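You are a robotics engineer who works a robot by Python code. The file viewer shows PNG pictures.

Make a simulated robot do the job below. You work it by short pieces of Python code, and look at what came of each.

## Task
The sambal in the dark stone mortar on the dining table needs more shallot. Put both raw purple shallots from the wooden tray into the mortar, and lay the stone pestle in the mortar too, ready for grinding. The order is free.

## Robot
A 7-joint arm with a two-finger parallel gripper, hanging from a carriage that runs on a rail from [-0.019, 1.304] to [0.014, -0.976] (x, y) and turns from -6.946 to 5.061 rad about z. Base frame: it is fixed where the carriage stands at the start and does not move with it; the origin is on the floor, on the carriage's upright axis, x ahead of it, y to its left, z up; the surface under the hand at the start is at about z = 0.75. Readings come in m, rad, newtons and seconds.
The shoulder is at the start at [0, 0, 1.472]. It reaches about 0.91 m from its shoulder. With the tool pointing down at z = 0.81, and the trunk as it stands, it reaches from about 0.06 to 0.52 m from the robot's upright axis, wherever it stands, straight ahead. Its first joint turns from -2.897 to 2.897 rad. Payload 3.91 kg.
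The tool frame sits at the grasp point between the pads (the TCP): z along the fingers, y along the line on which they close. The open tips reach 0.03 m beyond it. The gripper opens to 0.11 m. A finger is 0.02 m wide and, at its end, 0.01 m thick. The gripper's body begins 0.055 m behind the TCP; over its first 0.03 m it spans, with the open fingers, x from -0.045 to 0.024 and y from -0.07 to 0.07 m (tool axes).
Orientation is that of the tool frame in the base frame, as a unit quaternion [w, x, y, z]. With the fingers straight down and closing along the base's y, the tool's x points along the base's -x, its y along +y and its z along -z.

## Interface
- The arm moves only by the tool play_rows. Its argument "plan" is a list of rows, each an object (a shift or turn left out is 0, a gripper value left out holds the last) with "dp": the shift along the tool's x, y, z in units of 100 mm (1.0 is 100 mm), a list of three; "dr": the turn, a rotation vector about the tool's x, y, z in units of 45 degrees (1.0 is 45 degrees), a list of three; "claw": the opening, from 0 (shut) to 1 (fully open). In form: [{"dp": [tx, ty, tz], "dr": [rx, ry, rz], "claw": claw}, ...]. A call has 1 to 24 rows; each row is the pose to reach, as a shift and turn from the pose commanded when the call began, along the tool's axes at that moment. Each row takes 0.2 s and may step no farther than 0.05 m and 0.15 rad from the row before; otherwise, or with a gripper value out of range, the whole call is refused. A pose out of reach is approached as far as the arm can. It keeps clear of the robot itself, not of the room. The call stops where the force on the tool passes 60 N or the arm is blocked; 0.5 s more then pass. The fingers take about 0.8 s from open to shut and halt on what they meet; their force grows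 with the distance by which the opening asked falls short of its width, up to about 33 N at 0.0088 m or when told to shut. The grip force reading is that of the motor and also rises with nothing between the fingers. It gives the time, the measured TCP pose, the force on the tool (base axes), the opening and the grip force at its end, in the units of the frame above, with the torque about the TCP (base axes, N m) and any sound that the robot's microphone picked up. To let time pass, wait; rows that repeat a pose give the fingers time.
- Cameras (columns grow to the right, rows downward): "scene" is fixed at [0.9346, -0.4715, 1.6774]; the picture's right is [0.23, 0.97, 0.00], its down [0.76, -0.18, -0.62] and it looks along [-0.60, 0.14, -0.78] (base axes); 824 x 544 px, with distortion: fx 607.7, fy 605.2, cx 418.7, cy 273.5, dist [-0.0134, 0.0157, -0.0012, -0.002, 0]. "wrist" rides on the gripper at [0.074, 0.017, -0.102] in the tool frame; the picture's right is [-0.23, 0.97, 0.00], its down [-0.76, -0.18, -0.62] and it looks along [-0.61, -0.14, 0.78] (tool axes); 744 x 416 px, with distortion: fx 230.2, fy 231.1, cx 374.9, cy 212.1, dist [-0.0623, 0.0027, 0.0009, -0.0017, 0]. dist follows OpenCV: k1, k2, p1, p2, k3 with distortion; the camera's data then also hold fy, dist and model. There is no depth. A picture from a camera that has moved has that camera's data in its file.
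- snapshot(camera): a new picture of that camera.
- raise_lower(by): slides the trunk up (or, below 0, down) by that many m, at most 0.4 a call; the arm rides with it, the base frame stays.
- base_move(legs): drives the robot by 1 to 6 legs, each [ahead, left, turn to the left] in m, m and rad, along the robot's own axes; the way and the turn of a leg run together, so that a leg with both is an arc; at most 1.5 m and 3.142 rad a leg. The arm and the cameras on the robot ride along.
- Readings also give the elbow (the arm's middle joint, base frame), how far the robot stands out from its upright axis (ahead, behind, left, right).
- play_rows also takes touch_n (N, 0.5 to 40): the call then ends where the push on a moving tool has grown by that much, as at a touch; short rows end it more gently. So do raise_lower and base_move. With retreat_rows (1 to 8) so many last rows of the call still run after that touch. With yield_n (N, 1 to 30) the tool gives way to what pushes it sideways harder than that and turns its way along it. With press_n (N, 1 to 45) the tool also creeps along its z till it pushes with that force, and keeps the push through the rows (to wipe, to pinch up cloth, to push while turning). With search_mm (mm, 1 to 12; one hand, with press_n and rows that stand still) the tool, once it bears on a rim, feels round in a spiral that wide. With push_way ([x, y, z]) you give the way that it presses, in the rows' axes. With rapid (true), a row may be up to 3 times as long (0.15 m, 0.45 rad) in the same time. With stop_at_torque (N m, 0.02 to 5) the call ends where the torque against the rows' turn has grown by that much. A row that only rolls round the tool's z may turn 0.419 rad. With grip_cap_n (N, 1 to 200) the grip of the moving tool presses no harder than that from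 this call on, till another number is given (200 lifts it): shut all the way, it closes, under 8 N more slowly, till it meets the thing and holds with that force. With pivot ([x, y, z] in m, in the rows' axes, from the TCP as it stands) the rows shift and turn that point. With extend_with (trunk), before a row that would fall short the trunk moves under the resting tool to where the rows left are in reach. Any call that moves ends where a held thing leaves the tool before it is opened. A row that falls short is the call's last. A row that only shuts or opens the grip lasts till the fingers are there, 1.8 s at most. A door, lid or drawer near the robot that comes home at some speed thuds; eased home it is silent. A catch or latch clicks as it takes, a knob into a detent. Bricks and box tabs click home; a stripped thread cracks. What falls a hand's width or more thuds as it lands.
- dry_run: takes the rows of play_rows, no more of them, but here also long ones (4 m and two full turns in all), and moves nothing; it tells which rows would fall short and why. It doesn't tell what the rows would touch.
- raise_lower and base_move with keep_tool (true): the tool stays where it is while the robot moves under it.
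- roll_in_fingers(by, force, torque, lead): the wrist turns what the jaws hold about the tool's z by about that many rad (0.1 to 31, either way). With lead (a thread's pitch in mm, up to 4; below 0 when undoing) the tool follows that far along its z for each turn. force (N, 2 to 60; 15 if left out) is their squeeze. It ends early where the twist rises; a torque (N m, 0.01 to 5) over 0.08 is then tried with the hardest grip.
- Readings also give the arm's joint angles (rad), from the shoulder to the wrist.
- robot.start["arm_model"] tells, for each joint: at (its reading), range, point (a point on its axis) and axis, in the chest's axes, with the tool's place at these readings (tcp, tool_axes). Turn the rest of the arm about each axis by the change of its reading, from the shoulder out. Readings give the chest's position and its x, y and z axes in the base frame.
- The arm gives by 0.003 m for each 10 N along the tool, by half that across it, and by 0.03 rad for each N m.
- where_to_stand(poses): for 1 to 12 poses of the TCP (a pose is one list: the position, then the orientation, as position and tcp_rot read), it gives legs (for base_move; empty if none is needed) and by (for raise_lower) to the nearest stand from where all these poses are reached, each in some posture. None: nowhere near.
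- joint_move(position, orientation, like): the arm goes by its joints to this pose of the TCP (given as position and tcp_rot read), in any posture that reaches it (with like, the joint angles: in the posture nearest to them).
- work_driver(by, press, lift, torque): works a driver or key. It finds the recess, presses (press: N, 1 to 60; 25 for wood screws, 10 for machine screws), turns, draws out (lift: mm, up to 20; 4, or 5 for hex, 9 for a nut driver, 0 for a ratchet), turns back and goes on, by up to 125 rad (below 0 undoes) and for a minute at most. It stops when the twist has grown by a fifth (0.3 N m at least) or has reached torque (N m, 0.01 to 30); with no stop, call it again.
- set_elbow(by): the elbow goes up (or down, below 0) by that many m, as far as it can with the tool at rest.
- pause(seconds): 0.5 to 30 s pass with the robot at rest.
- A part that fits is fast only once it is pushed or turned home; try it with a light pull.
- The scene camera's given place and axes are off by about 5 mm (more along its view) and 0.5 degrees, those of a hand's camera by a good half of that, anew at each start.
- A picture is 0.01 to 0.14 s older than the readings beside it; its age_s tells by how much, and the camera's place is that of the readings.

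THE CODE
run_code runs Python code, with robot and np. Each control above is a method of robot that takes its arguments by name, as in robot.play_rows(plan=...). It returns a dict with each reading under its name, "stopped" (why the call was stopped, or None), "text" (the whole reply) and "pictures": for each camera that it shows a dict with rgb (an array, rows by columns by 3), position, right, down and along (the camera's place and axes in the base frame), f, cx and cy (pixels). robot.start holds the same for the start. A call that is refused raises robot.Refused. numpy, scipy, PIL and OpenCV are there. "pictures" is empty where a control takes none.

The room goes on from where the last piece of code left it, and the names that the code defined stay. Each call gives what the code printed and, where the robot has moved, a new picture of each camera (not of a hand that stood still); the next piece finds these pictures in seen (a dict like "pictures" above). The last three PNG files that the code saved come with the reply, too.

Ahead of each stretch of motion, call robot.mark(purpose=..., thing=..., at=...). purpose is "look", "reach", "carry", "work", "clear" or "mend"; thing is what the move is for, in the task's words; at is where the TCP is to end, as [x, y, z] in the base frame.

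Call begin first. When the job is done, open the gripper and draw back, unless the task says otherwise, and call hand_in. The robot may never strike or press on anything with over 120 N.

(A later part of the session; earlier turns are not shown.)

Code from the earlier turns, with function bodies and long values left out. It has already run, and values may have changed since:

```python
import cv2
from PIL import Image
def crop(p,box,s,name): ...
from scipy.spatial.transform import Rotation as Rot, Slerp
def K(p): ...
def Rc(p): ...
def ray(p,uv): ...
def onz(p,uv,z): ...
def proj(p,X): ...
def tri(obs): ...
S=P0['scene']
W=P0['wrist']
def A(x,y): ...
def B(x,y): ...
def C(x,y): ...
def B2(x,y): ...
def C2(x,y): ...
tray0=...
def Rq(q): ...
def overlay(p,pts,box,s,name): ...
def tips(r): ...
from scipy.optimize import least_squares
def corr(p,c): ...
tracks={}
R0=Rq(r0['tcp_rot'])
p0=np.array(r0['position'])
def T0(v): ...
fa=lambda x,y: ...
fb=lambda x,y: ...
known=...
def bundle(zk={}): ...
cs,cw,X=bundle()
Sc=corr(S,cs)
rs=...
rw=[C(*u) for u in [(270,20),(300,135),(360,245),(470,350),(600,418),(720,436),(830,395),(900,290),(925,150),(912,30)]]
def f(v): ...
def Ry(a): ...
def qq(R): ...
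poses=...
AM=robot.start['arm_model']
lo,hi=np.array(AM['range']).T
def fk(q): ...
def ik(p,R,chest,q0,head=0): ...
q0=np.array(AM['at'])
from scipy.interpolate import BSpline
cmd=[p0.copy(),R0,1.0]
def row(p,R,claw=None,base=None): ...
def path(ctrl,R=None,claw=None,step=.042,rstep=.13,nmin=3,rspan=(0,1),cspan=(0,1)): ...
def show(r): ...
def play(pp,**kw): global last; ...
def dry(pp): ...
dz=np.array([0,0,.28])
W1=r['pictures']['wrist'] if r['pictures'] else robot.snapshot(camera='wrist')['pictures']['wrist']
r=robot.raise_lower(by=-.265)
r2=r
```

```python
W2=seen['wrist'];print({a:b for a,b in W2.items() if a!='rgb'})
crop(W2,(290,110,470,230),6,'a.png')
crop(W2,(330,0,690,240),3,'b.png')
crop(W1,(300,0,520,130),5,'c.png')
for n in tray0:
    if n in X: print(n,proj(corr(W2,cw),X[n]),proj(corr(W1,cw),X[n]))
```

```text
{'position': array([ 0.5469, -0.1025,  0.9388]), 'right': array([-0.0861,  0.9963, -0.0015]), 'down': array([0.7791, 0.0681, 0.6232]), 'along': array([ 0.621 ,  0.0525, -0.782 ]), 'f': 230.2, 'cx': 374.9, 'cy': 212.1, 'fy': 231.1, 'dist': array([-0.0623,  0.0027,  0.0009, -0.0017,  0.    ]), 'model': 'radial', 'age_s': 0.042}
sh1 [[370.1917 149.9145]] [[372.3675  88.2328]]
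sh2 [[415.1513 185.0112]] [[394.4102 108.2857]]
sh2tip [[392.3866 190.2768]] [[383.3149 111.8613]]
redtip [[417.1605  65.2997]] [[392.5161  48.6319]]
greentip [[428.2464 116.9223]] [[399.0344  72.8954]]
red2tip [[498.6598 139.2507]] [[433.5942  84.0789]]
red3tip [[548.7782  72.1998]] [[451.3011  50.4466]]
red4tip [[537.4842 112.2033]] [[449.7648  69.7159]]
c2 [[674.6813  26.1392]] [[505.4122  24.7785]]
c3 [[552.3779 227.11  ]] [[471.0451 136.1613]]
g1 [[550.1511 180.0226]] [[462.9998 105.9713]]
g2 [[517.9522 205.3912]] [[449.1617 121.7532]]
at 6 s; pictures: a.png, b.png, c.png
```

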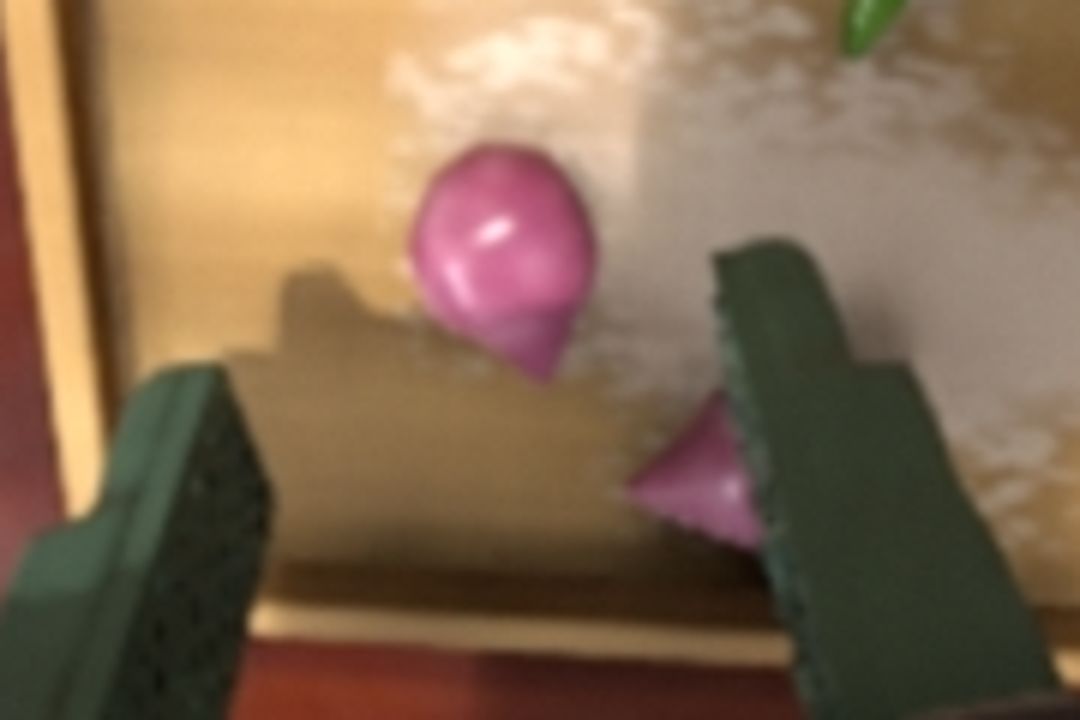

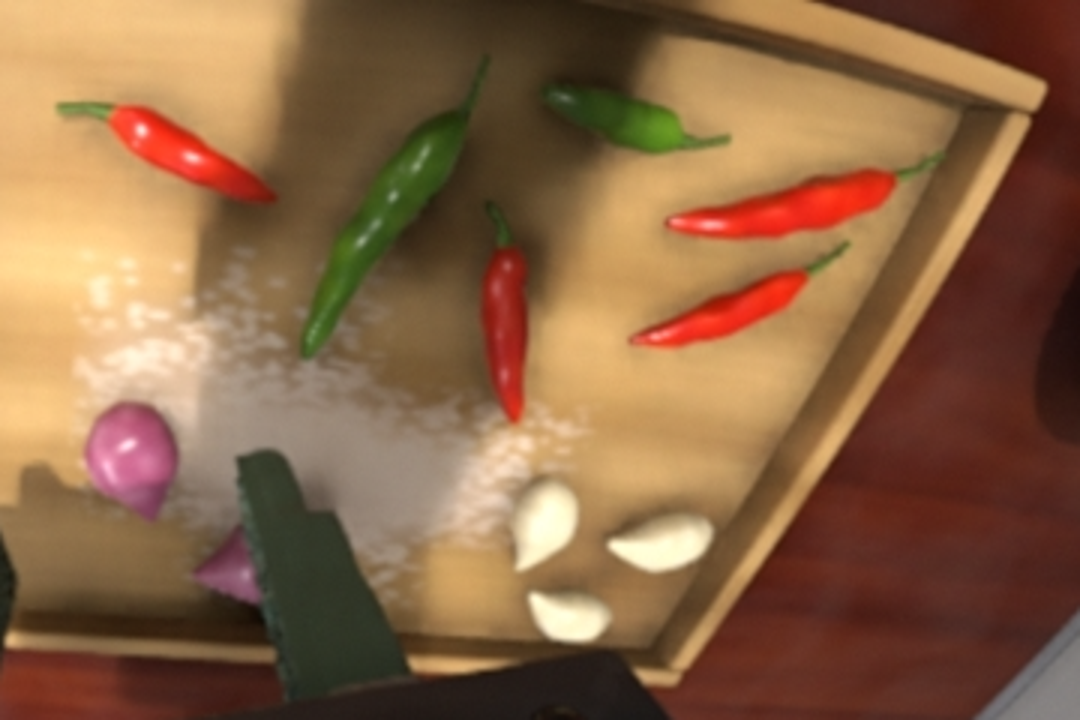

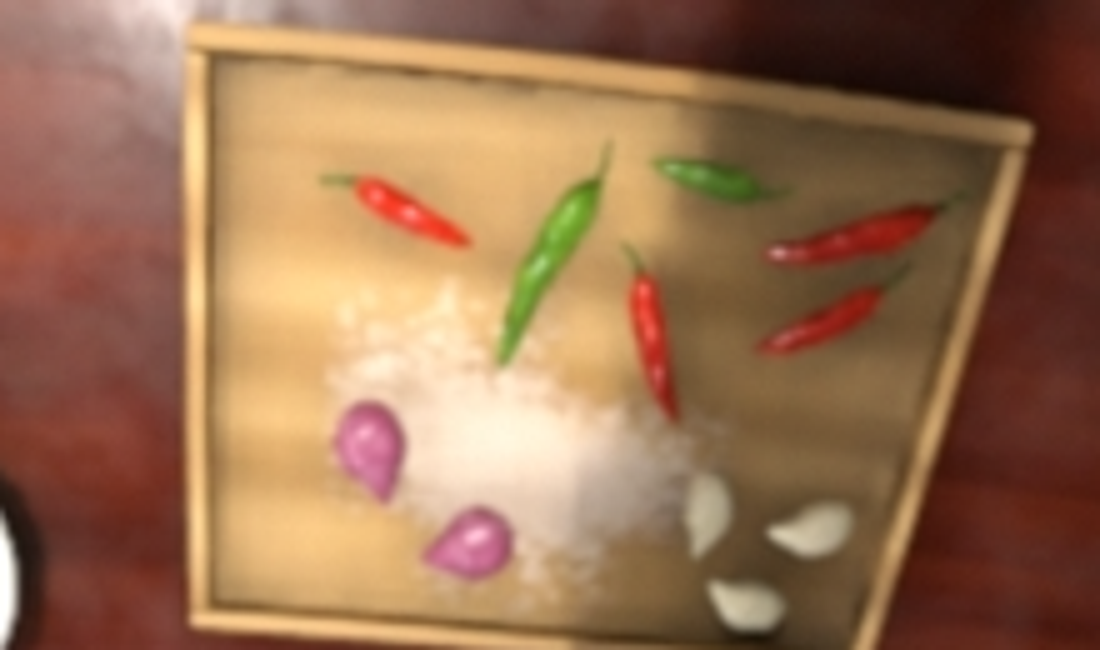

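```python
def cf(x0,y0,s): return lambda x,y:(x0+x/s-.5,y0+y/s-.5)
a2=cf(290,110,6);b2=cf(330,0,3);c1=cf(300,0,5)
tracks['sh1']+=[('w',W2,a2(503,243)),('w',W1,c1(370,440))]
tracks['sh1tip']=[('s',S,B(388,482)),('w',W2,a2(546,385)),('w',W1,c1(387,503))]
tracks['sh2']+=[('w',W1,c1(479,542))]
tracks['sh2tip']+=[('w',W2,a2(622,490)),('w',W1,c1(421,560))]
for n,u2,u1 in [('redtip',(277,199),(473,244)),('greentip',(307,358),(501,367)),('red2tip',(514,424),(675,423)),('red3tip',(666,222),(765,255)),('red4tip',(629,341),(757,351)),('c2',(1048,84),(1035,123)),('g1',(678,541),(822,529)),('g2',(577,617),(755,606))]:
    tracks[n]+=[('w',W2,b2(*u2)),('w',W1,c1(*u1))]
T2=lambda v:np.array(r2['position'])+Rq(r2['tcp_rot']).apply(v)
known+=[('w',W2,a2(220,362),T2([.01,-.026,.03])),('w',W2,a2(275,500),T2([-.01,-.026,.03])),('w',W2,a2(712,254),T2([.01,.026,.03]))]
cs,cw,X=bundle()
for n in X: print(n,X[n])
for k,p,uv,x in known: print(proj(corr(p,{'s':cs,'w':cw}[k]),x)[0]-uv)
for n in ('sh1','sh2'):
    d=X[n+'tip']-X[n];print(np.degrees(np.arctan2(d[1],d[0])))
c=corr(W2,cw);print(np.linalg.norm(onz(c,a2(411,255),X['sh1'][2])-onz(c,a2(596,235),X['sh1'][2])))
```

```text
cost 17.722388091728927 cs [ 0.0011 -0.0027  0.0008 -0.0024 -0.0076 -0.0017] cw [ 0.001   0.0005  0.0008 -0.0035  0.0105 -0.0011]
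garlic slice [ 0.3176 -0.5877  0.8002]
green [ 0.3379 -0.5812  0.8064]
red tip [ 0.3519 -0.5681  0.8134]
red1 [ 0.2911 -0.6105  0.7962]
red2 [ 0.2604 -0.6103  0.7937]
green2 [ 0.2955 -0.5147  0.7981]
red3 [ 0.2608 -0.5098  0.7969]
mgreentip [ 0.2641 -0.6404  0.802 ]
speck [ 0.3075 -0.8161  0.748 ]
sh1 [ 0.6231 -0.0945  0.7657]
sh2 [ 0.6528 -0.0521  0.7653]
sh2tip [ 0.6615 -0.0724  0.7638]
redtip [ 0.5624 -0.0663  0.7556]
greentip [ 0.5973 -0.0511  0.7549]
red2tip [0.6079 0.0112 0.7564]
red3tip [0.5546 0.0293 0.7555]
red4tip [0.5826 0.0339 0.7558]
c2 [0.5088 0.1012 0.7668]
c3 [0.6873 0.1035 0.7689]
g1 [0.6347 0.0724 0.7646]
g2 [0.6655 0.0551 0.7641]
lime [0.4394 0.0697 0.7684]
sh1tip [ 0.6437 -0.0866  0.7651]
[ 0.3947 -0.2746]
[-0.1811 -0.2781]
[ 0.6689 -1.5991]
[0.9026 0.2769]
[ 0.0392 -1.1319]
[0.1793 0.12  ]
[-0.5153 -0.0556]
[0.274  1.9001]
[-2.6073  1.052 ]
20.740326562462542
-66.80607648211426
0.024708813502701966
at 6 s; pictures: none, as the robot has not moved
```

```python
robot.mark(purpose='reach',thing='first raw purple shallot',at=[.6232,-.0945,.787])
r=play(path([[.6232,-.0942,.7865]],Ry(20),step=.016))
if not r['stopped']:
    r=play([(cmd[0],cmd[1],0.0)],grip_cap_n=10)
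```

```text
clock: 7.6
position: [0.6244, -0.0931, 0.7868]
tcp_rot: [0.0, -0.172, 0.985, 0.0]
ft_force: [-0.5, 0.1, -0.1]
wrist_torque: [0.02, 0.01, 0.03]
gripper_width: 0.0519
finger_force: 0.1
joint angles: [0.18, 0.817, -0.073, 0.866, 0.052, -1.682, -0.469]
elbow: [0.281, -0.0486, 0.9912]
joints allow a turn about the tool's z of: [3.665, -2.793]
trunk travel left (down, up): [-0.129, 0.451]
robot x, y, heading: [-0.003, 0.0006, -0.001]
stands out: [0.672, 0.094, 0.094, 0.154]
chest position: [-0.0002, -0.0002, 1.2074]
chest axes: [[1.0, 0.0, 0.0], [0.0, 1.0, 0.0], [0.0, 0.0, 1.0]]
clock: 10.0
position: [0.6242, -0.0929, 0.7869]
tcp_rot: [0.0, -0.172, 0.985, 0.0]
ft_force: [-1.3, -0.2, 0.4]
mean force: [-0.04, -0.03, 0.21]
wrist_torque: [0.0, -0.01, 0.0]
gripper_width: 0.0239
finger_force: 9.9
joint angles: [0.18, 0.815, -0.073, 0.869, 0.052, -1.682, -0.469]
elbow: [0.2816, -0.0483, 0.9879]
joints allow a turn about the tool's z of: [3.665, -2.793]
trunk travel left (down, up): [-0.129, 0.451]
robot x, y, heading: [-0.003, 0.0006, -0.001]
stands out: [0.672, 0.094, 0.094, 0.154]
chest position: [-0.0003, -0.0002, 1.2074]
chest axes: [[1.0, 0.0, -0.0001], [0.0, 1.0, 0.0], [0.0001, 0.0, 1.0]]
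at 10 s; pictures: scene, wrist
```

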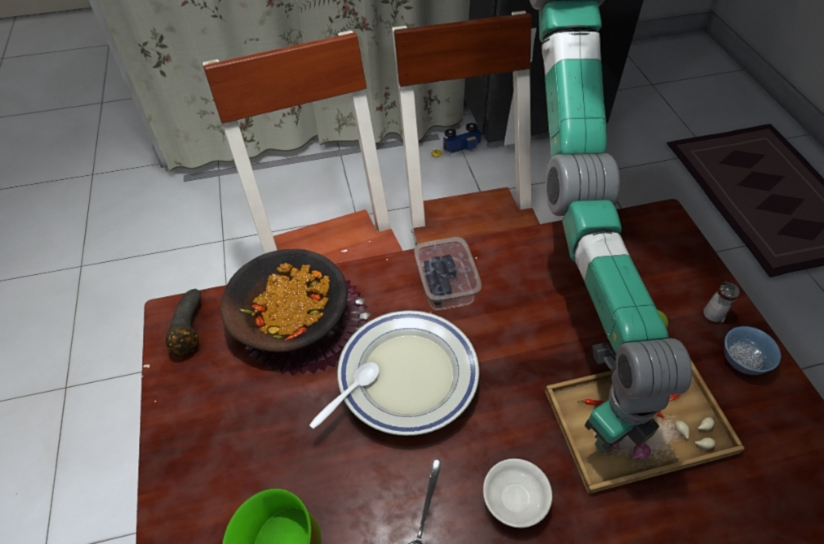

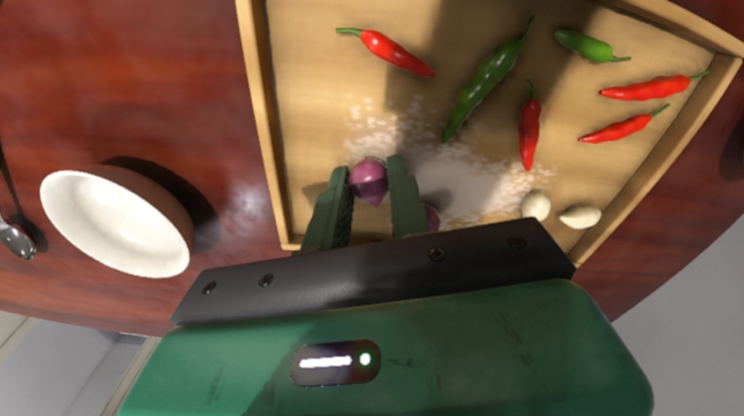

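```python
W3=seen['wrist']
robot.mark(purpose='carry',thing='first raw purple shallot into the mortar',at=[.272,-.535,.825])
pp=path([[.623,-.094,.90],[.45,-.32,.92],[.272,-.535,.91],[.272,-.535,.875]],Ry(-30),step=.046,rspan=(.1,.95))
print(len(pp));dry(pp)
r=play(pp)
```

```text
18
every row is in reach
clock: 14.7
position: [0.2716, -0.5355, 0.8754]
tcp_rot: [0.002, 0.257, 0.966, -0.002]
ft_force: [0.6, 0.2, 0.2]
wrist_torque: [-0.03, 0.02, 0.0]
gripper_width: 0.0239
finger_force: 9.0
joint angles: [1.695, 1.117, -1.269, 1.243, 1.042, -1.679, -0.03]
elbow: [-0.0067, -0.327, 1.0615]
joints allow a turn about the tool's z of: [4.014, -2.967]
trunk travel left (down, up): [-0.129, 0.451]
robot x, y, heading: [-0.003, 0.0006, -0.001]
stands out: [0.326, 0.094, 0.094, 0.595]
chest position: [-0.0002, -0.0003, 1.2069]
chest axes: [[1.0, 0.0, 0.0001], [0.0, 1.0, -0.0001], [-0.0001, 0.0001, 1.0]]
at 15 s; pictures: scene, wrist
```

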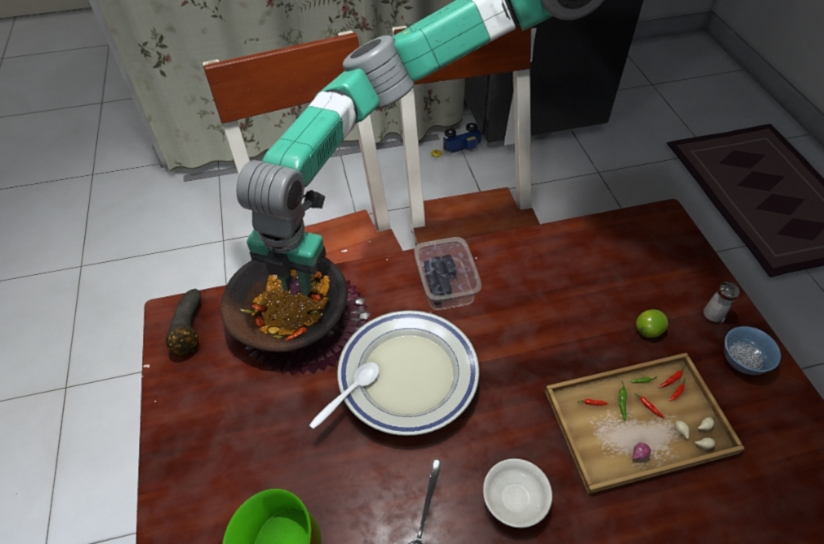

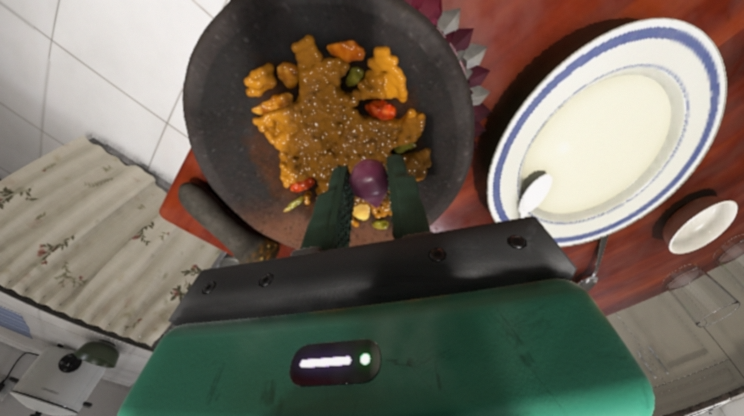

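```python
W4=seen['wrist'];crop(W4,(160,0,500,280),3,'a.png')
for n,a,u in [('orange',(884,220),(346,50.5)),('green3',(868,265),(354,76.5)),('lump',(724,188),(260,80)),('lump2',(772,208),(288,74))]:
    tracks[n]=[('s',S,A(*a)),('w',W4,u)]
for n,u in [('red3',(381,110)),('red2',(302,185)),('garlic slice',(361,212)),('green',(381,224.5)),('mgreentip',(284,211.5))]:
    print(n,proj(corr(W4,cw),X[n]),u);tracks[n].append(('w',W4,u))
cs,cw,X=bundle()
for n in X: print(n,X[n],np.linalg.norm(X[n][:2]-[.259,-.562]).round(3))
Sc=corr(S,cs);Wc=corr(W,cw);W4c=corr(W4,cw)
r4=[(183,95),(192,50),(188,135),(215,190),(270,237),(473,120),(465,80),(440,35),(462,180)]
def f(v):
    return [np.linalg.norm(onz(c,u,v[2])[:2]-v[:2])-v[3] for c,us in ((Sc,rs),(Wc,rw),(W4c,r4)) for u in us]
s=least_squares(f,[.27,-.57,.82,.11]);print('rim',s.x,s.fun)
```

```text
red3 [[385.5928 113.3394]] (381, 110)
red2 [[304.6759 187.3387]] (302, 185)
garlic slice [[363.9774 213.4856]] (361, 212)
green [[382.5865 225.5901]] (381, 224.5)
mgreentip [[287.3471 212.1345]] (284, 211.5)
cost 23.77969574093629 cs [ 0.0031 -0.0028 -0.0009 -0.0025 -0.0105 -0.0037] cw [ 0.0013  0.0006  0.0001 -0.0024  0.0096 -0.0005]
garlic slice [ 0.3162 -0.59    0.7969] 0.064
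green [ 0.3372 -0.5827  0.8042] 0.081
red tip [ 0.3511 -0.5696  0.8111] 0.092
red1 [ 0.2898 -0.6125  0.7934] 0.059
red2 [ 0.258  -0.613   0.7893] 0.051
green2 [ 0.2944 -0.516   0.7955] 0.058
red3 [ 0.2578 -0.5113  0.7914] 0.051
mgreentip [ 0.2623 -0.6435  0.7994] 0.082
speck [ 0.3062 -0.8196  0.7447] 0.262
sh1 [ 0.6227 -0.0944  0.7657] 0.592
sh2 [ 0.6524 -0.0519  0.7653] 0.644
sh2tip [ 0.6612 -0.0723  0.764 ] 0.634
redtip [ 0.562  -0.0662  0.7556] 0.581
greentip [ 0.5969 -0.0509  0.755 ] 0.613
red2tip [0.6075 0.0112 0.7569] 0.671
red3tip [0.5541 0.0292 0.7563] 0.661
red4tip [0.5821 0.0338 0.7565] 0.678
c2 [0.5085 0.101  0.7677] 0.708
c3 [0.6868 0.1034 0.7694] 0.791
g1 [0.6342 0.0722 0.7652] 0.737
g2 [0.665  0.0551 0.7646] 0.739
lime [0.4389 0.069  0.7696] 0.656
sh1tip [ 0.6434 -0.0866  0.7651] 0.611
orange [ 0.2125 -0.5015  0.7995] 0.076
green3 [ 0.2271 -0.5097  0.7931] 0.061
lump [ 0.1829 -0.5578  0.7987] 0.076
lump2 [ 0.1941 -0.5416  0.7957] 0.068
rim [ 0.2569 -0.564   0.8067  0.1126] [-0.0021 -0.0012  0.0001  0.0003 -0.0001 -0.0002 -0.001  -0.0004 -0.0002
  0.0016  0.0018  0.0009 -0.001  -0.0016 -0.0006  0.0007  0.0017 -0.0012
 -0.0018  0.0004  0.0016 -0.0003 -0.0002  0.0007  0.0006  0.0011  0.0002
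  0.0005  0.0024 -0.0008 -0.0006 -0.0005 -0.0009]
at 15 s; pictures: a.png
```

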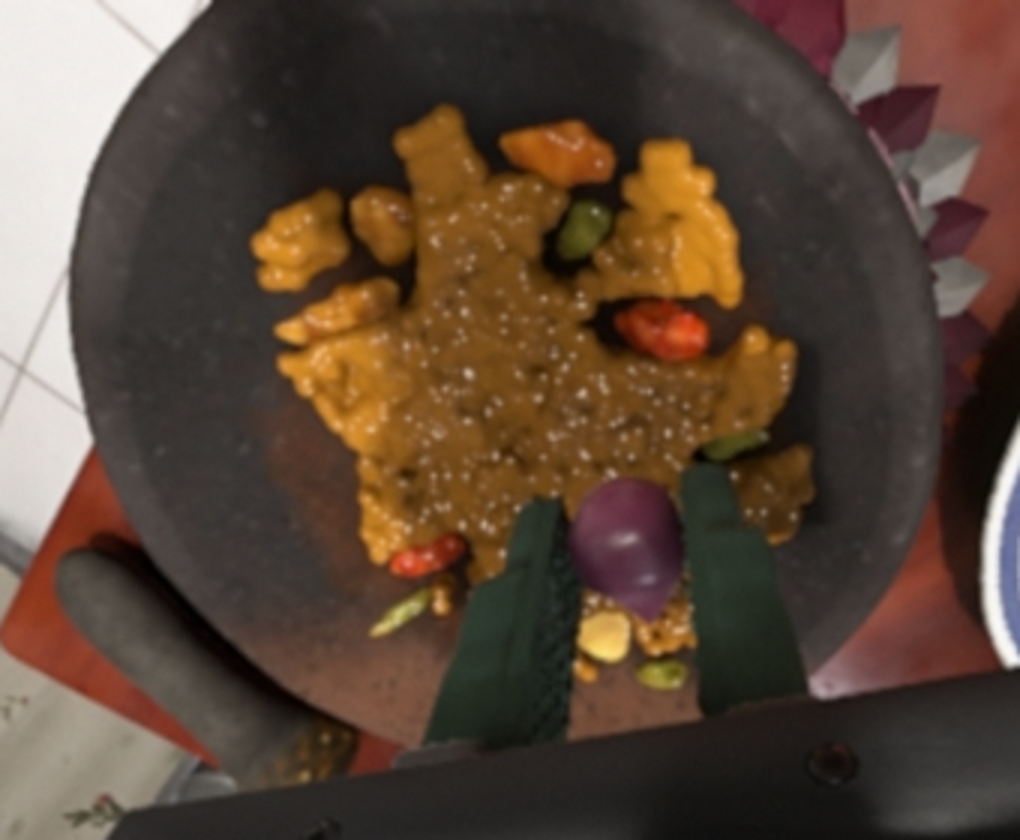

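```python
robot.mark(purpose='carry',thing='first raw purple shallot into the mortar',at=[.272,-.537,.818])
r=play(path([[.272,-.537,.815]],step=.005),touch_n=2)
```

```text
clock: 18.1
position: [0.2708, -0.537, 0.8213]
tcp_rot: [0.002, 0.257, 0.966, -0.002]
ft_force: [-0.1, 0.9, 0.3]
wrist_torque: [-0.02, 0.01, -0.02]
gripper_width: 0.0239
finger_force: 9.5
joint angles: [1.672, 1.052, -1.288, 1.155, 0.988, -1.59, -0.079]
elbow: [0.0019, -0.3161, 1.0413]
joints allow a turn about the tool's z of: [3.316, -2.967]
trunk travel left (down, up): [-0.129, 0.451]
robot x, y, heading: [-0.003, 0.0006, -0.001]
stands out: [0.326, 0.094, 0.094, 0.597]
chest position: [-0.0002, -0.0003, 1.2069]
chest axes: [[1.0, 0.0, 0.0], [0.0, 1.0, -0.0001], [0.0, 0.0001, 1.0]]
stopped in row 14: the force on the tool changed by as much as was asked; the commanded pose now lies on the row's line, as far along as the tool got
at 18 s; pictures: scene, wrist
```

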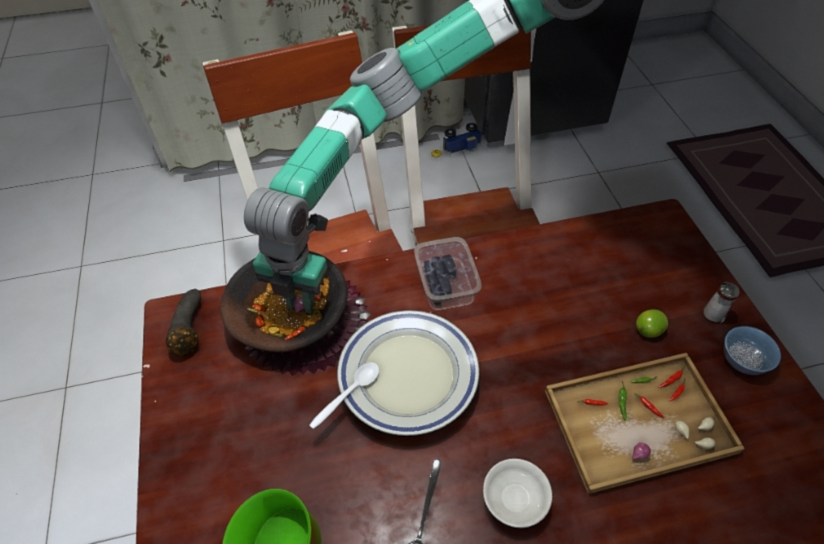

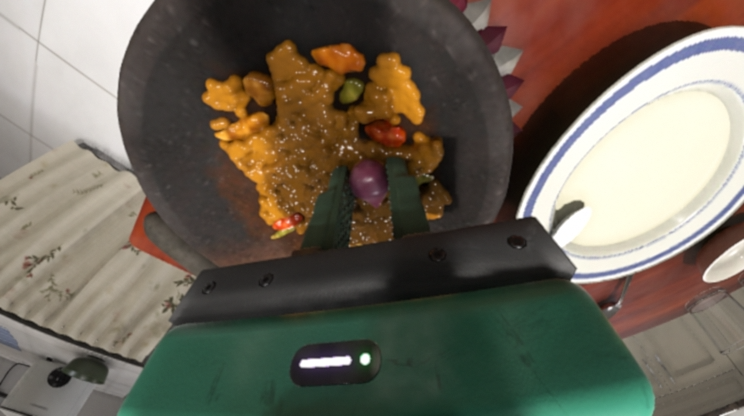

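```python
W5=seen['wrist']
cmd[0]=np.array([.272,-.5368,.821]);cmd[1]=Ry(-30)
robot.mark(purpose='clear',thing='first raw purple shallot',at=[.272,-.537,.821])
r=play([(cmd[0],cmd[1],.32)])
robot.mark(purpose='reach',thing='second raw purple shallot',at=[.6524,-.052,.787])
pp=path([[.272,-.537,.93],[.46,-.30,.92],[.648,-.056,.89],[.651,-.052,.825]],Ry(-66),claw=.46,step=.046,rspan=(.1,.92),cspan=(.1,.4))
dry(pp)
r=play(pp)
```

```text
clock: 18.9
position: [0.2714, -0.5385, 0.8215]
tcp_rot: [0.001, 0.257, 0.966, -0.002]
ft_force: [-0.1, -2.3, 3.4]
mean force: [-1.15, -1.67, 2.22]
wrist_torque: [0.03, 0.01, 0.01]
gripper_width: 0.0348
finger_force: 0.1
joint angles: [1.672, 1.054, -1.286, 1.154, 0.988, -1.59, -0.08]
elbow: [0.0045, -0.3147, 1.0386]
joints allow a turn about the tool's z of: [3.316, -2.967]
trunk travel left (down, up): [-0.129, 0.451]
robot x, y, heading: [-0.003, 0.0006, -0.001]
stands out: [0.326, 0.094, 0.094, 0.599]
chest position: [0.0008, -0.0006, 1.2061]
chest axes: [[1.0, -0.0001, -0.0001], [0.0001, 1.0, -0.0005], [0.0001, 0.0005, 1.0]]
every row is in reach
clock: 23.3
position: [0.65, -0.0516, 0.8254]
tcp_rot: [-0.001, 0.544, 0.839, -0.001]
ft_force: [-0.2, -0.2, 0.5]
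wrist_torque: [0.0, 0.02, 0.02]
gripper_width: 0.0504
finger_force: 0.2
joint angles: [0.442, 1.138, -1.18, 0.775, 0.998, -1.517, 1.412]
elbow: [0.3143, -0.1094, 1.0688]
joints allow a turn about the tool's z of: [1.571, -4.363]
trunk travel left (down, up): [-0.129, 0.451]
robot x, y, heading: [-0.003, 0.0006, -0.001]
stands out: [0.712, 0.095, 0.094, 0.187]
chest position: [0.0002, 0.0001, 1.2064]
chest axes: [[1.0, 0.0, 0.0], [0.0, 1.0, 0.0001], [0.0, -0.0001, 1.0]]
at 23 s; pictures: scene, wrist
```

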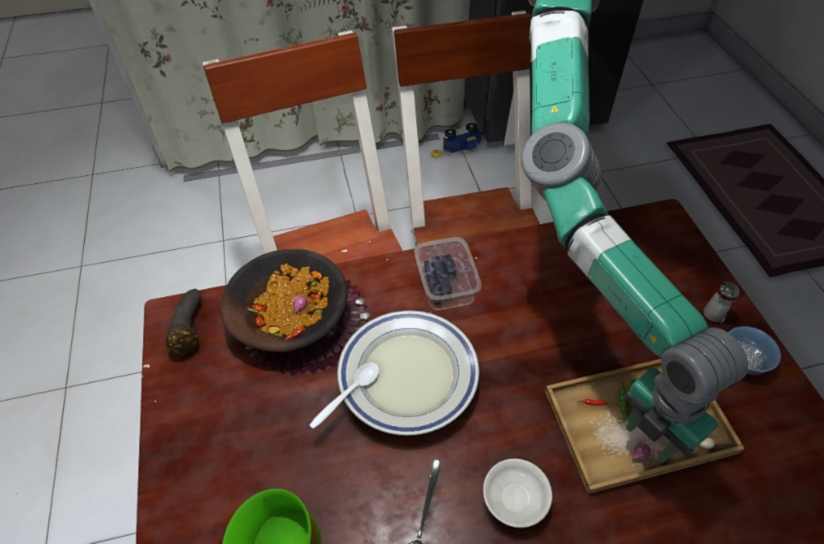

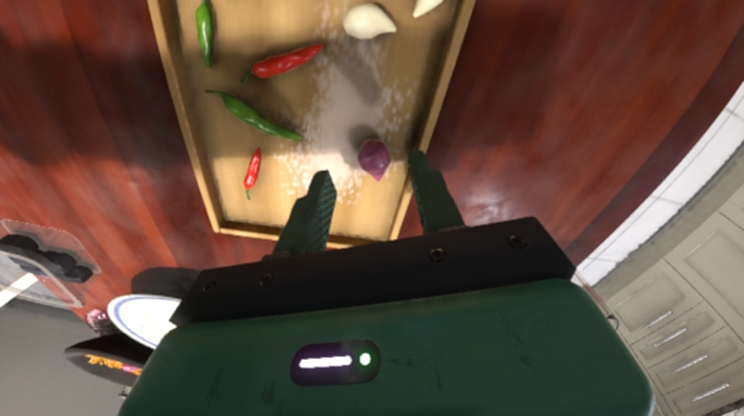

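```python
W6=seen['wrist'];r6=r;crop(W6,(300,90,480,230),6,'a.png')
W6c=corr(W6,cw)
def top(p,z,x0,x1,y0,y1,name,res=.0002,grid=.01,pts=()):
    xs=np.arange(x0,x1,res);ys=np.arange(y0,y1,res)
    G=np.stack(np.meshgrid(xs,ys,indexing='ij'),-1).reshape(-1,2)
    Xc=(np.c_[G,np.full(len(G),z)]-p['position'])@Rc(p);x=Xc[:,0]/Xc[:,2];y=Xc[:,1]/Xc[:,2];r2_=x*x+y*y;k1,k2,p1,p2,_=p['dist']
    g=1+k1*r2_+k2*r2_**2
    u=p['f']*(x*g+2*p1*x*y+p2*(r2_+2*x*x))+p['cx'];v=p['fy']*(y*g+p1*(r2_+2*y*y)+2*p2*x*y)+p['cy']
    im=cv2.remap(np.ascontiguousarray(p['rgb']),u.reshape(len(xs),-1).astype('f4'),v.reshape(len(xs),-1).astype('f4'),cv2.INTER_CUBIC)
    ov=im.copy()
    for a in np.arange(np.ceil(x0/grid)*grid,x1,grid):
        i=int(round((a-x0)/res));cv2.line(ov,(0,i),(im.shape[1],i),(0,255,255),1);cv2.putText(ov,'%.2f'%a,(0,i-2),0,.45,(255,255,255),1);cv2.putText(im,'%.2f'%a,(0,i-2),0,.45,(255,255,255),1)
    for a in np.arange(np.ceil(y0/grid)*grid,y1,grid):
        i=int(round((a-y0)/res));cv2.line(ov,(i,0),(i,im.shape[0]),(0,255,255),1);cv2.putText(ov,'%.2f'%a,(i,12),0,.4,(255,255,255),1);cv2.putText(im,'%.2f'%a,(i,12),0,.4,(255,255,255),1)
    im=cv2.addWeighted(im,.7,ov,.3,0)
    for q in pts: cv2.circle(im,(int((q[1]-y0)/res),int((q[0]-x0)/res)),3,(255,255,0),-1)
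    Image.fromarray(im).save(name)
top(W6c,.767,.59,.72,-.13,.03,'b.png')
top(corr(W2,cw),.767,.59,.72,-.13,.03,'c.png')
```

```text
at 23 s; pictures: a.png, b.png, c.png
```

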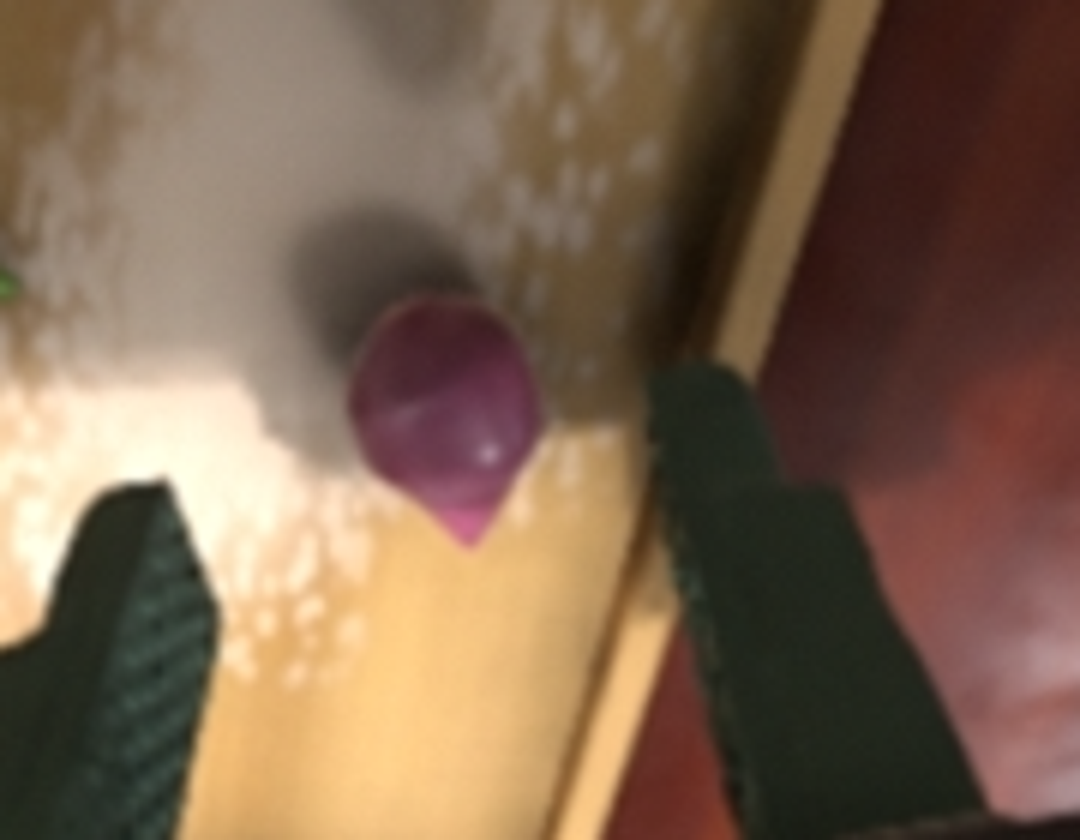

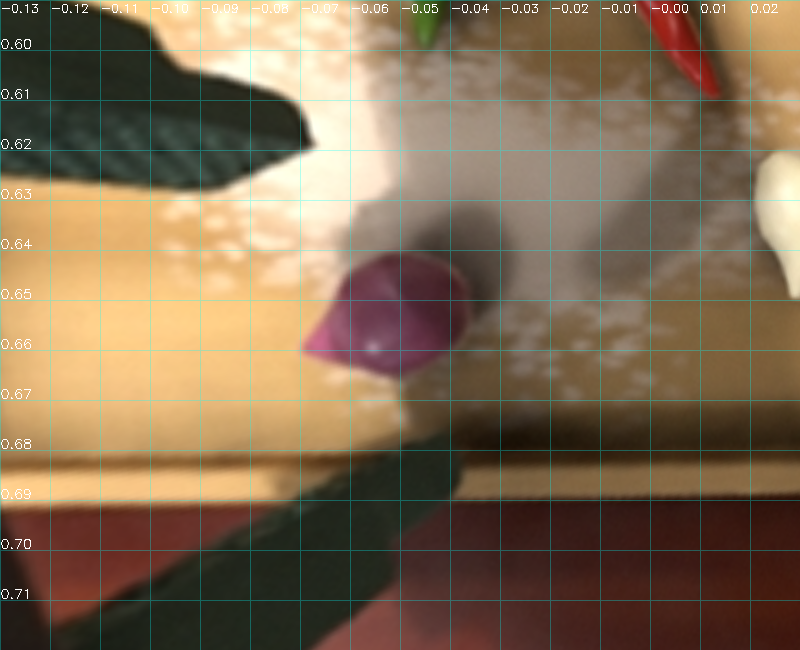

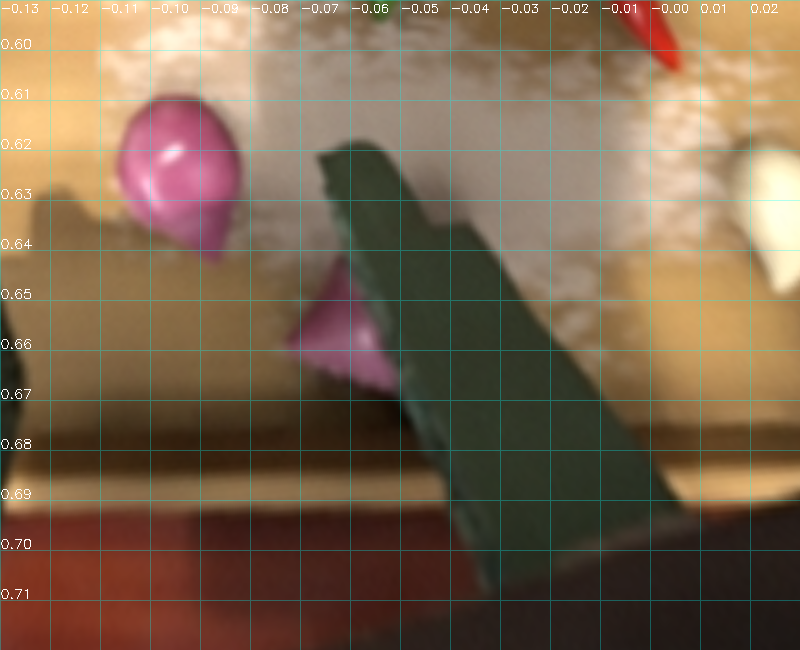

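```python
robot.mark(purpose='reach',thing='second raw purple shallot',at=[.6518,-.0512,.787])
pp=path([[.6518,-.0512,.7865]],claw=.305,step=.005,cspan=(0,.25))
dry(pp)
r=play(pp,touch_n=4)
if not r['stopped']:
    r=play([(cmd[0],cmd[1],0.0)],grip_cap_n=10)
```

```text
every row is in reach
clock: 26.0
position: [0.6511, -0.05, 0.786]
tcp_rot: [-0.002, 0.544, 0.839, -0.001]
ft_force: [0.6, 0.1, -0.3]
wrist_torque: [0.02, 0.01, 0.03]
gripper_width: 0.035
finger_force: 0.0
joint angles: [0.375, 1.115, -1.166, 0.627, 0.988, -1.424, 1.351]
elbow: [0.3159, -0.0863, 1.0621]
joints allow a turn about the tool's z of: [1.745, -4.363]
trunk travel left (down, up): [-0.129, 0.451]
robot x, y, heading: [-0.003, 0.0006, -0.001]
stands out: [0.713, 0.094, 0.094, 0.163]
chest position: [0.0002, 0.0002, 1.2064]
chest axes: [[1.0, 0.0, 0.0], [0.0, 1.0, 0.0001], [0.0, -0.0001, 1.0]]
clock: 27.4
position: [0.651, -0.0503, 0.7858]
tcp_rot: [-0.001, 0.544, 0.839, -0.001]
ft_force: [0.6, -0.5, -0.2]
mean force: [0.03, -0.19, 0.06]
wrist_torque: [0.0, 0.04, 0.03]
gripper_width: 0.0238
finger_force: 8.5
joint angles: [0.375, 1.114, -1.166, 0.627, 0.986, -1.424, 1.351]
elbow: [0.3159, -0.0863, 1.0621]
joints allow a turn about the tool's z of: [1.745, -4.363]
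trunk travel left (down, up): [-0.129, 0.451]
robot x, y, heading: [-0.003, 0.0006, -0.001]
stands out: [0.713, 0.094, 0.094, 0.163]
chest position: [0.0002, 0.0001, 1.2064]
chest axes: [[1.0, 0.0, 0.0], [0.0, 1.0, 0.0], [0.0, 0.0, 1.0]]
at 28 s; pictures: scene, wrist
```

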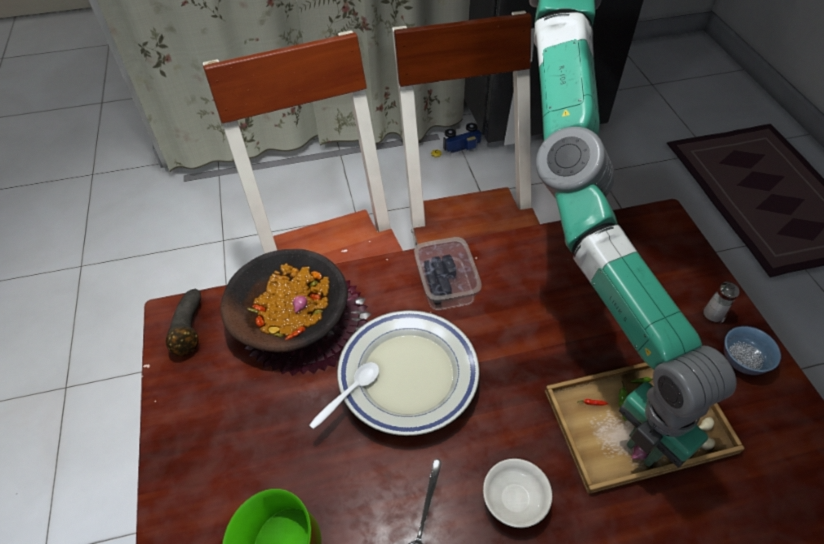

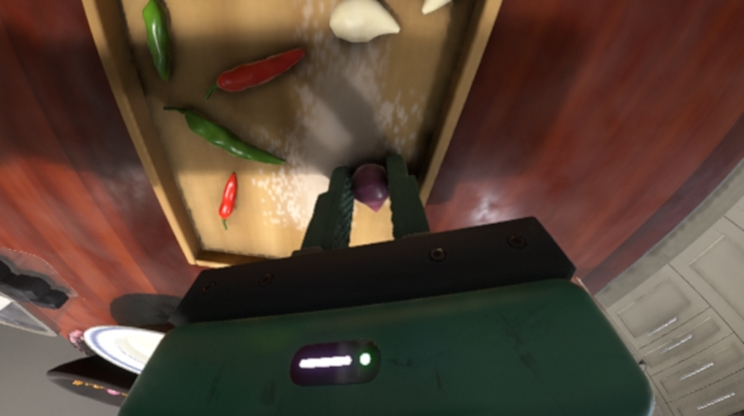

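```python
print('sh1 now',onz(corr(seen['scene'],cs),(299.5,302.5),.799))
robot.mark(purpose='carry',thing='second raw purple shallot into the mortar',at=[.232,-.536,.822])
pp=path([[.649,-.052,.90],[.45,-.30,.92],[.232,-.536,.91],[.232,-.536,.842]],Ry(-30),step=.046,rspan=(.1,.9))
print(len(pp));dry(pp)
r=play(pp)
```

```text
sh1 now [ 0.2711 -0.5388  0.799 ]
20
every row is in reach
clock: 29.9
position: [0.5772, -0.1415, 0.9058]
tcp_rot: [-0.001, 0.495, 0.869, 0.0]
ft_force: [0.2, 0.2, 0.4]
wrist_torque: [0.01, -0.01, -0.01]
gripper_width: 0.0032
finger_force: 0.0
joint angles: [0.848, 1.134, -1.236, 1.302, 1.056, -1.749, 1.37]
elbow: [0.2443, -0.2214, 1.068]
joints allow a turn about the tool's z of: [1.92, -4.363]
trunk travel left (down, up): [-0.129, 0.451]
robot x, y, heading: [-0.003, 0.0006, -0.001]
stands out: [0.638, 0.1, 0.1, 0.303]
chest position: [0.0001, 0.0001, 1.2066]
chest axes: [[1.0, 0.0, 0.0001], [0.0, 1.0, 0.0001], [-0.0001, -0.0001, 1.0]]
stopped in row 6: the held thing left the tool; the commanded pose is now the measured one
at 30 s; pictures: scene, wrist
```

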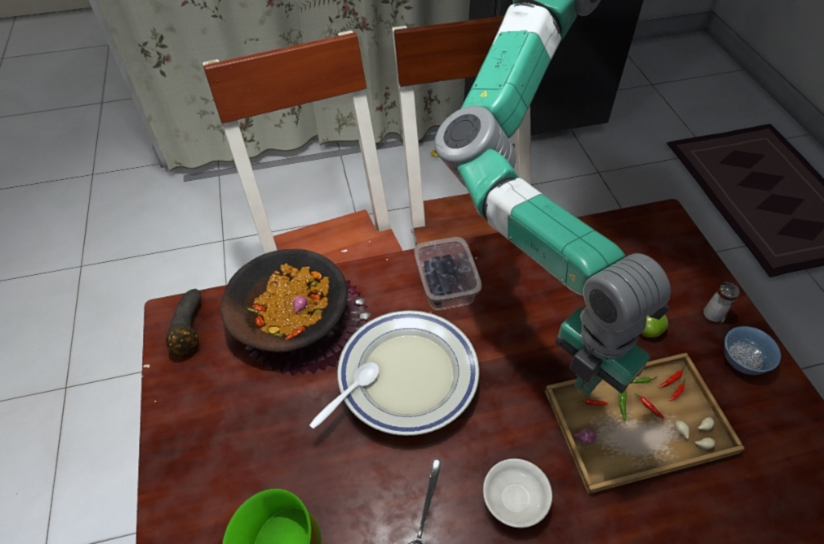

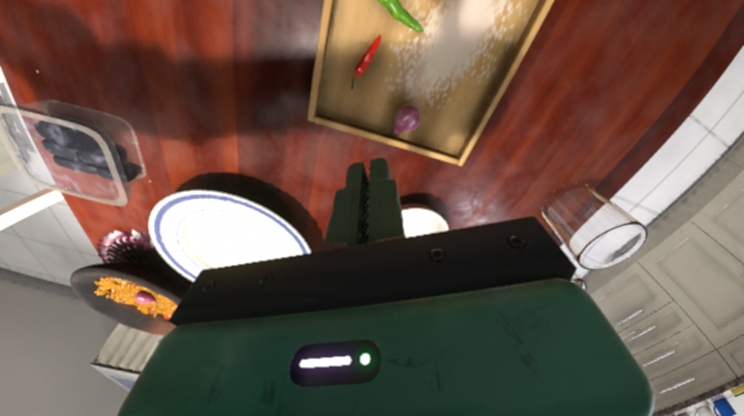

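```python
W8=seen['wrist'];S8=seen['scene'];W8c=corr(W8,cw);S8c=corr(S8,cs)
top(W8c,.7655,.55,.68,-.19,-.05,'a.png')
top(S8c,.7655,.55,.68,-.19,-.05,'b.png')
ims=[np.array(Image.fromarray(p['rgb']).crop((320,130,425,225)).resize((420,380),Image.BICUBIC)) for p in (W3,W4,W5)]
Image.fromarray((255*(np.hstack(ims)/255)**.7).astype('u1')).save('c.png')
print('glass',onz(W8c,(568,210),.75))
```

```text
glass [ 0.8972 -0.1728  0.75  ]
at 30 s; pictures: a.png, b.png, c.png
```

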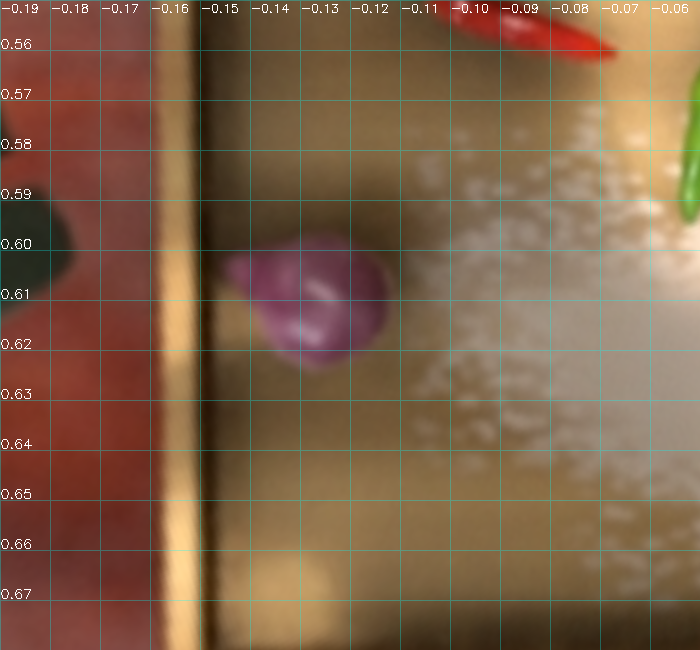

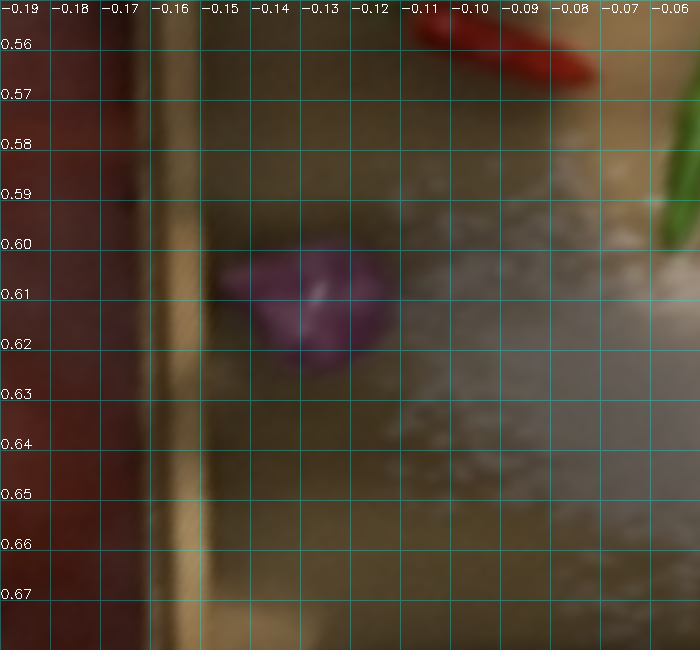

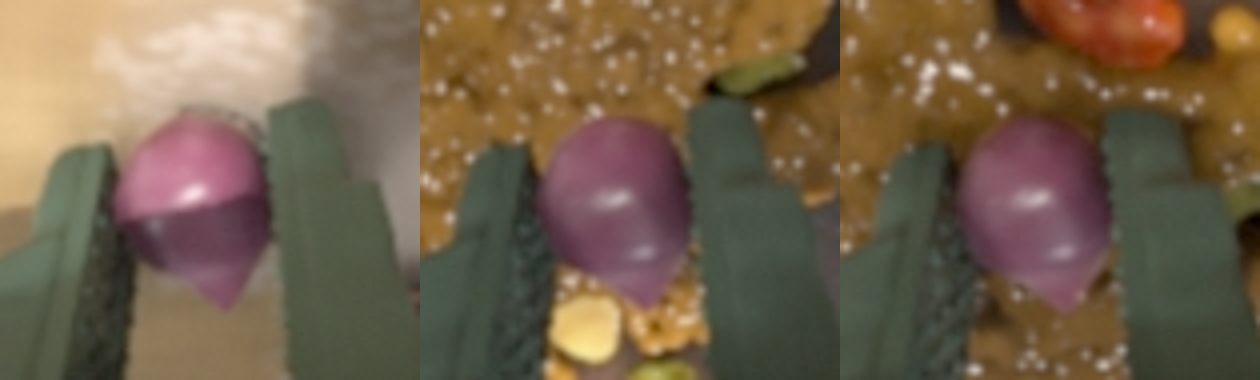

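```python
robot.mark(purpose='mend',thing='second raw purple shallot',at=[.610,-.127,.785])
cmd[2]=.03
pp=path([[.608,-.128,.87],[.610,-.127,.818]],Ry(-105),claw=.42,step=.03,rspan=(0,.9),cspan=(0,.6))
print(len(pp));dry(pp)
r=play(pp)
W9=robot.snapshot(camera='wrist')['pictures']['wrist']
top(corr(W9,cw),.7655,.56,.66,-.18,-.08,'a.png',res=.000125,pts=tips(r)+[r['position']])
crop(W9,(300,90,480,230),6,'b.png')
```

```text
9
every row is in reach
clock: 32.4
position: [0.6095, -0.1254, 0.8186]
tcp_rot: [0.001, 0.794, 0.608, 0.0]
ft_force: [-0.3, -0.7, 0.2]
wrist_torque: [-0.01, 0.01, -0.01]
gripper_width: 0.0467
finger_force: 0.1
joint angles: [0.672, 1.033, -1.15, 1.005, 0.901, -1.593, 2.042]
elbow: [0.2676, -0.1697, 1.0394]
joints allow a turn about the tool's z of: [1.047, -5.061]
trunk travel left (down, up): [-0.129, 0.451]
robot x, y, heading: [-0.003, 0.0006, -0.001]
stands out: [0.67, 0.1, 0.1, 0.249]
chest position: [0.0, 0.0007, 1.2074]
chest axes: [[1.0, 0.0, 0.0], [0.0, 1.0, 0.0], [0.0, 0.0, 1.0]]
at 32 s; pictures: scene, wrist, a.png, b.png
```

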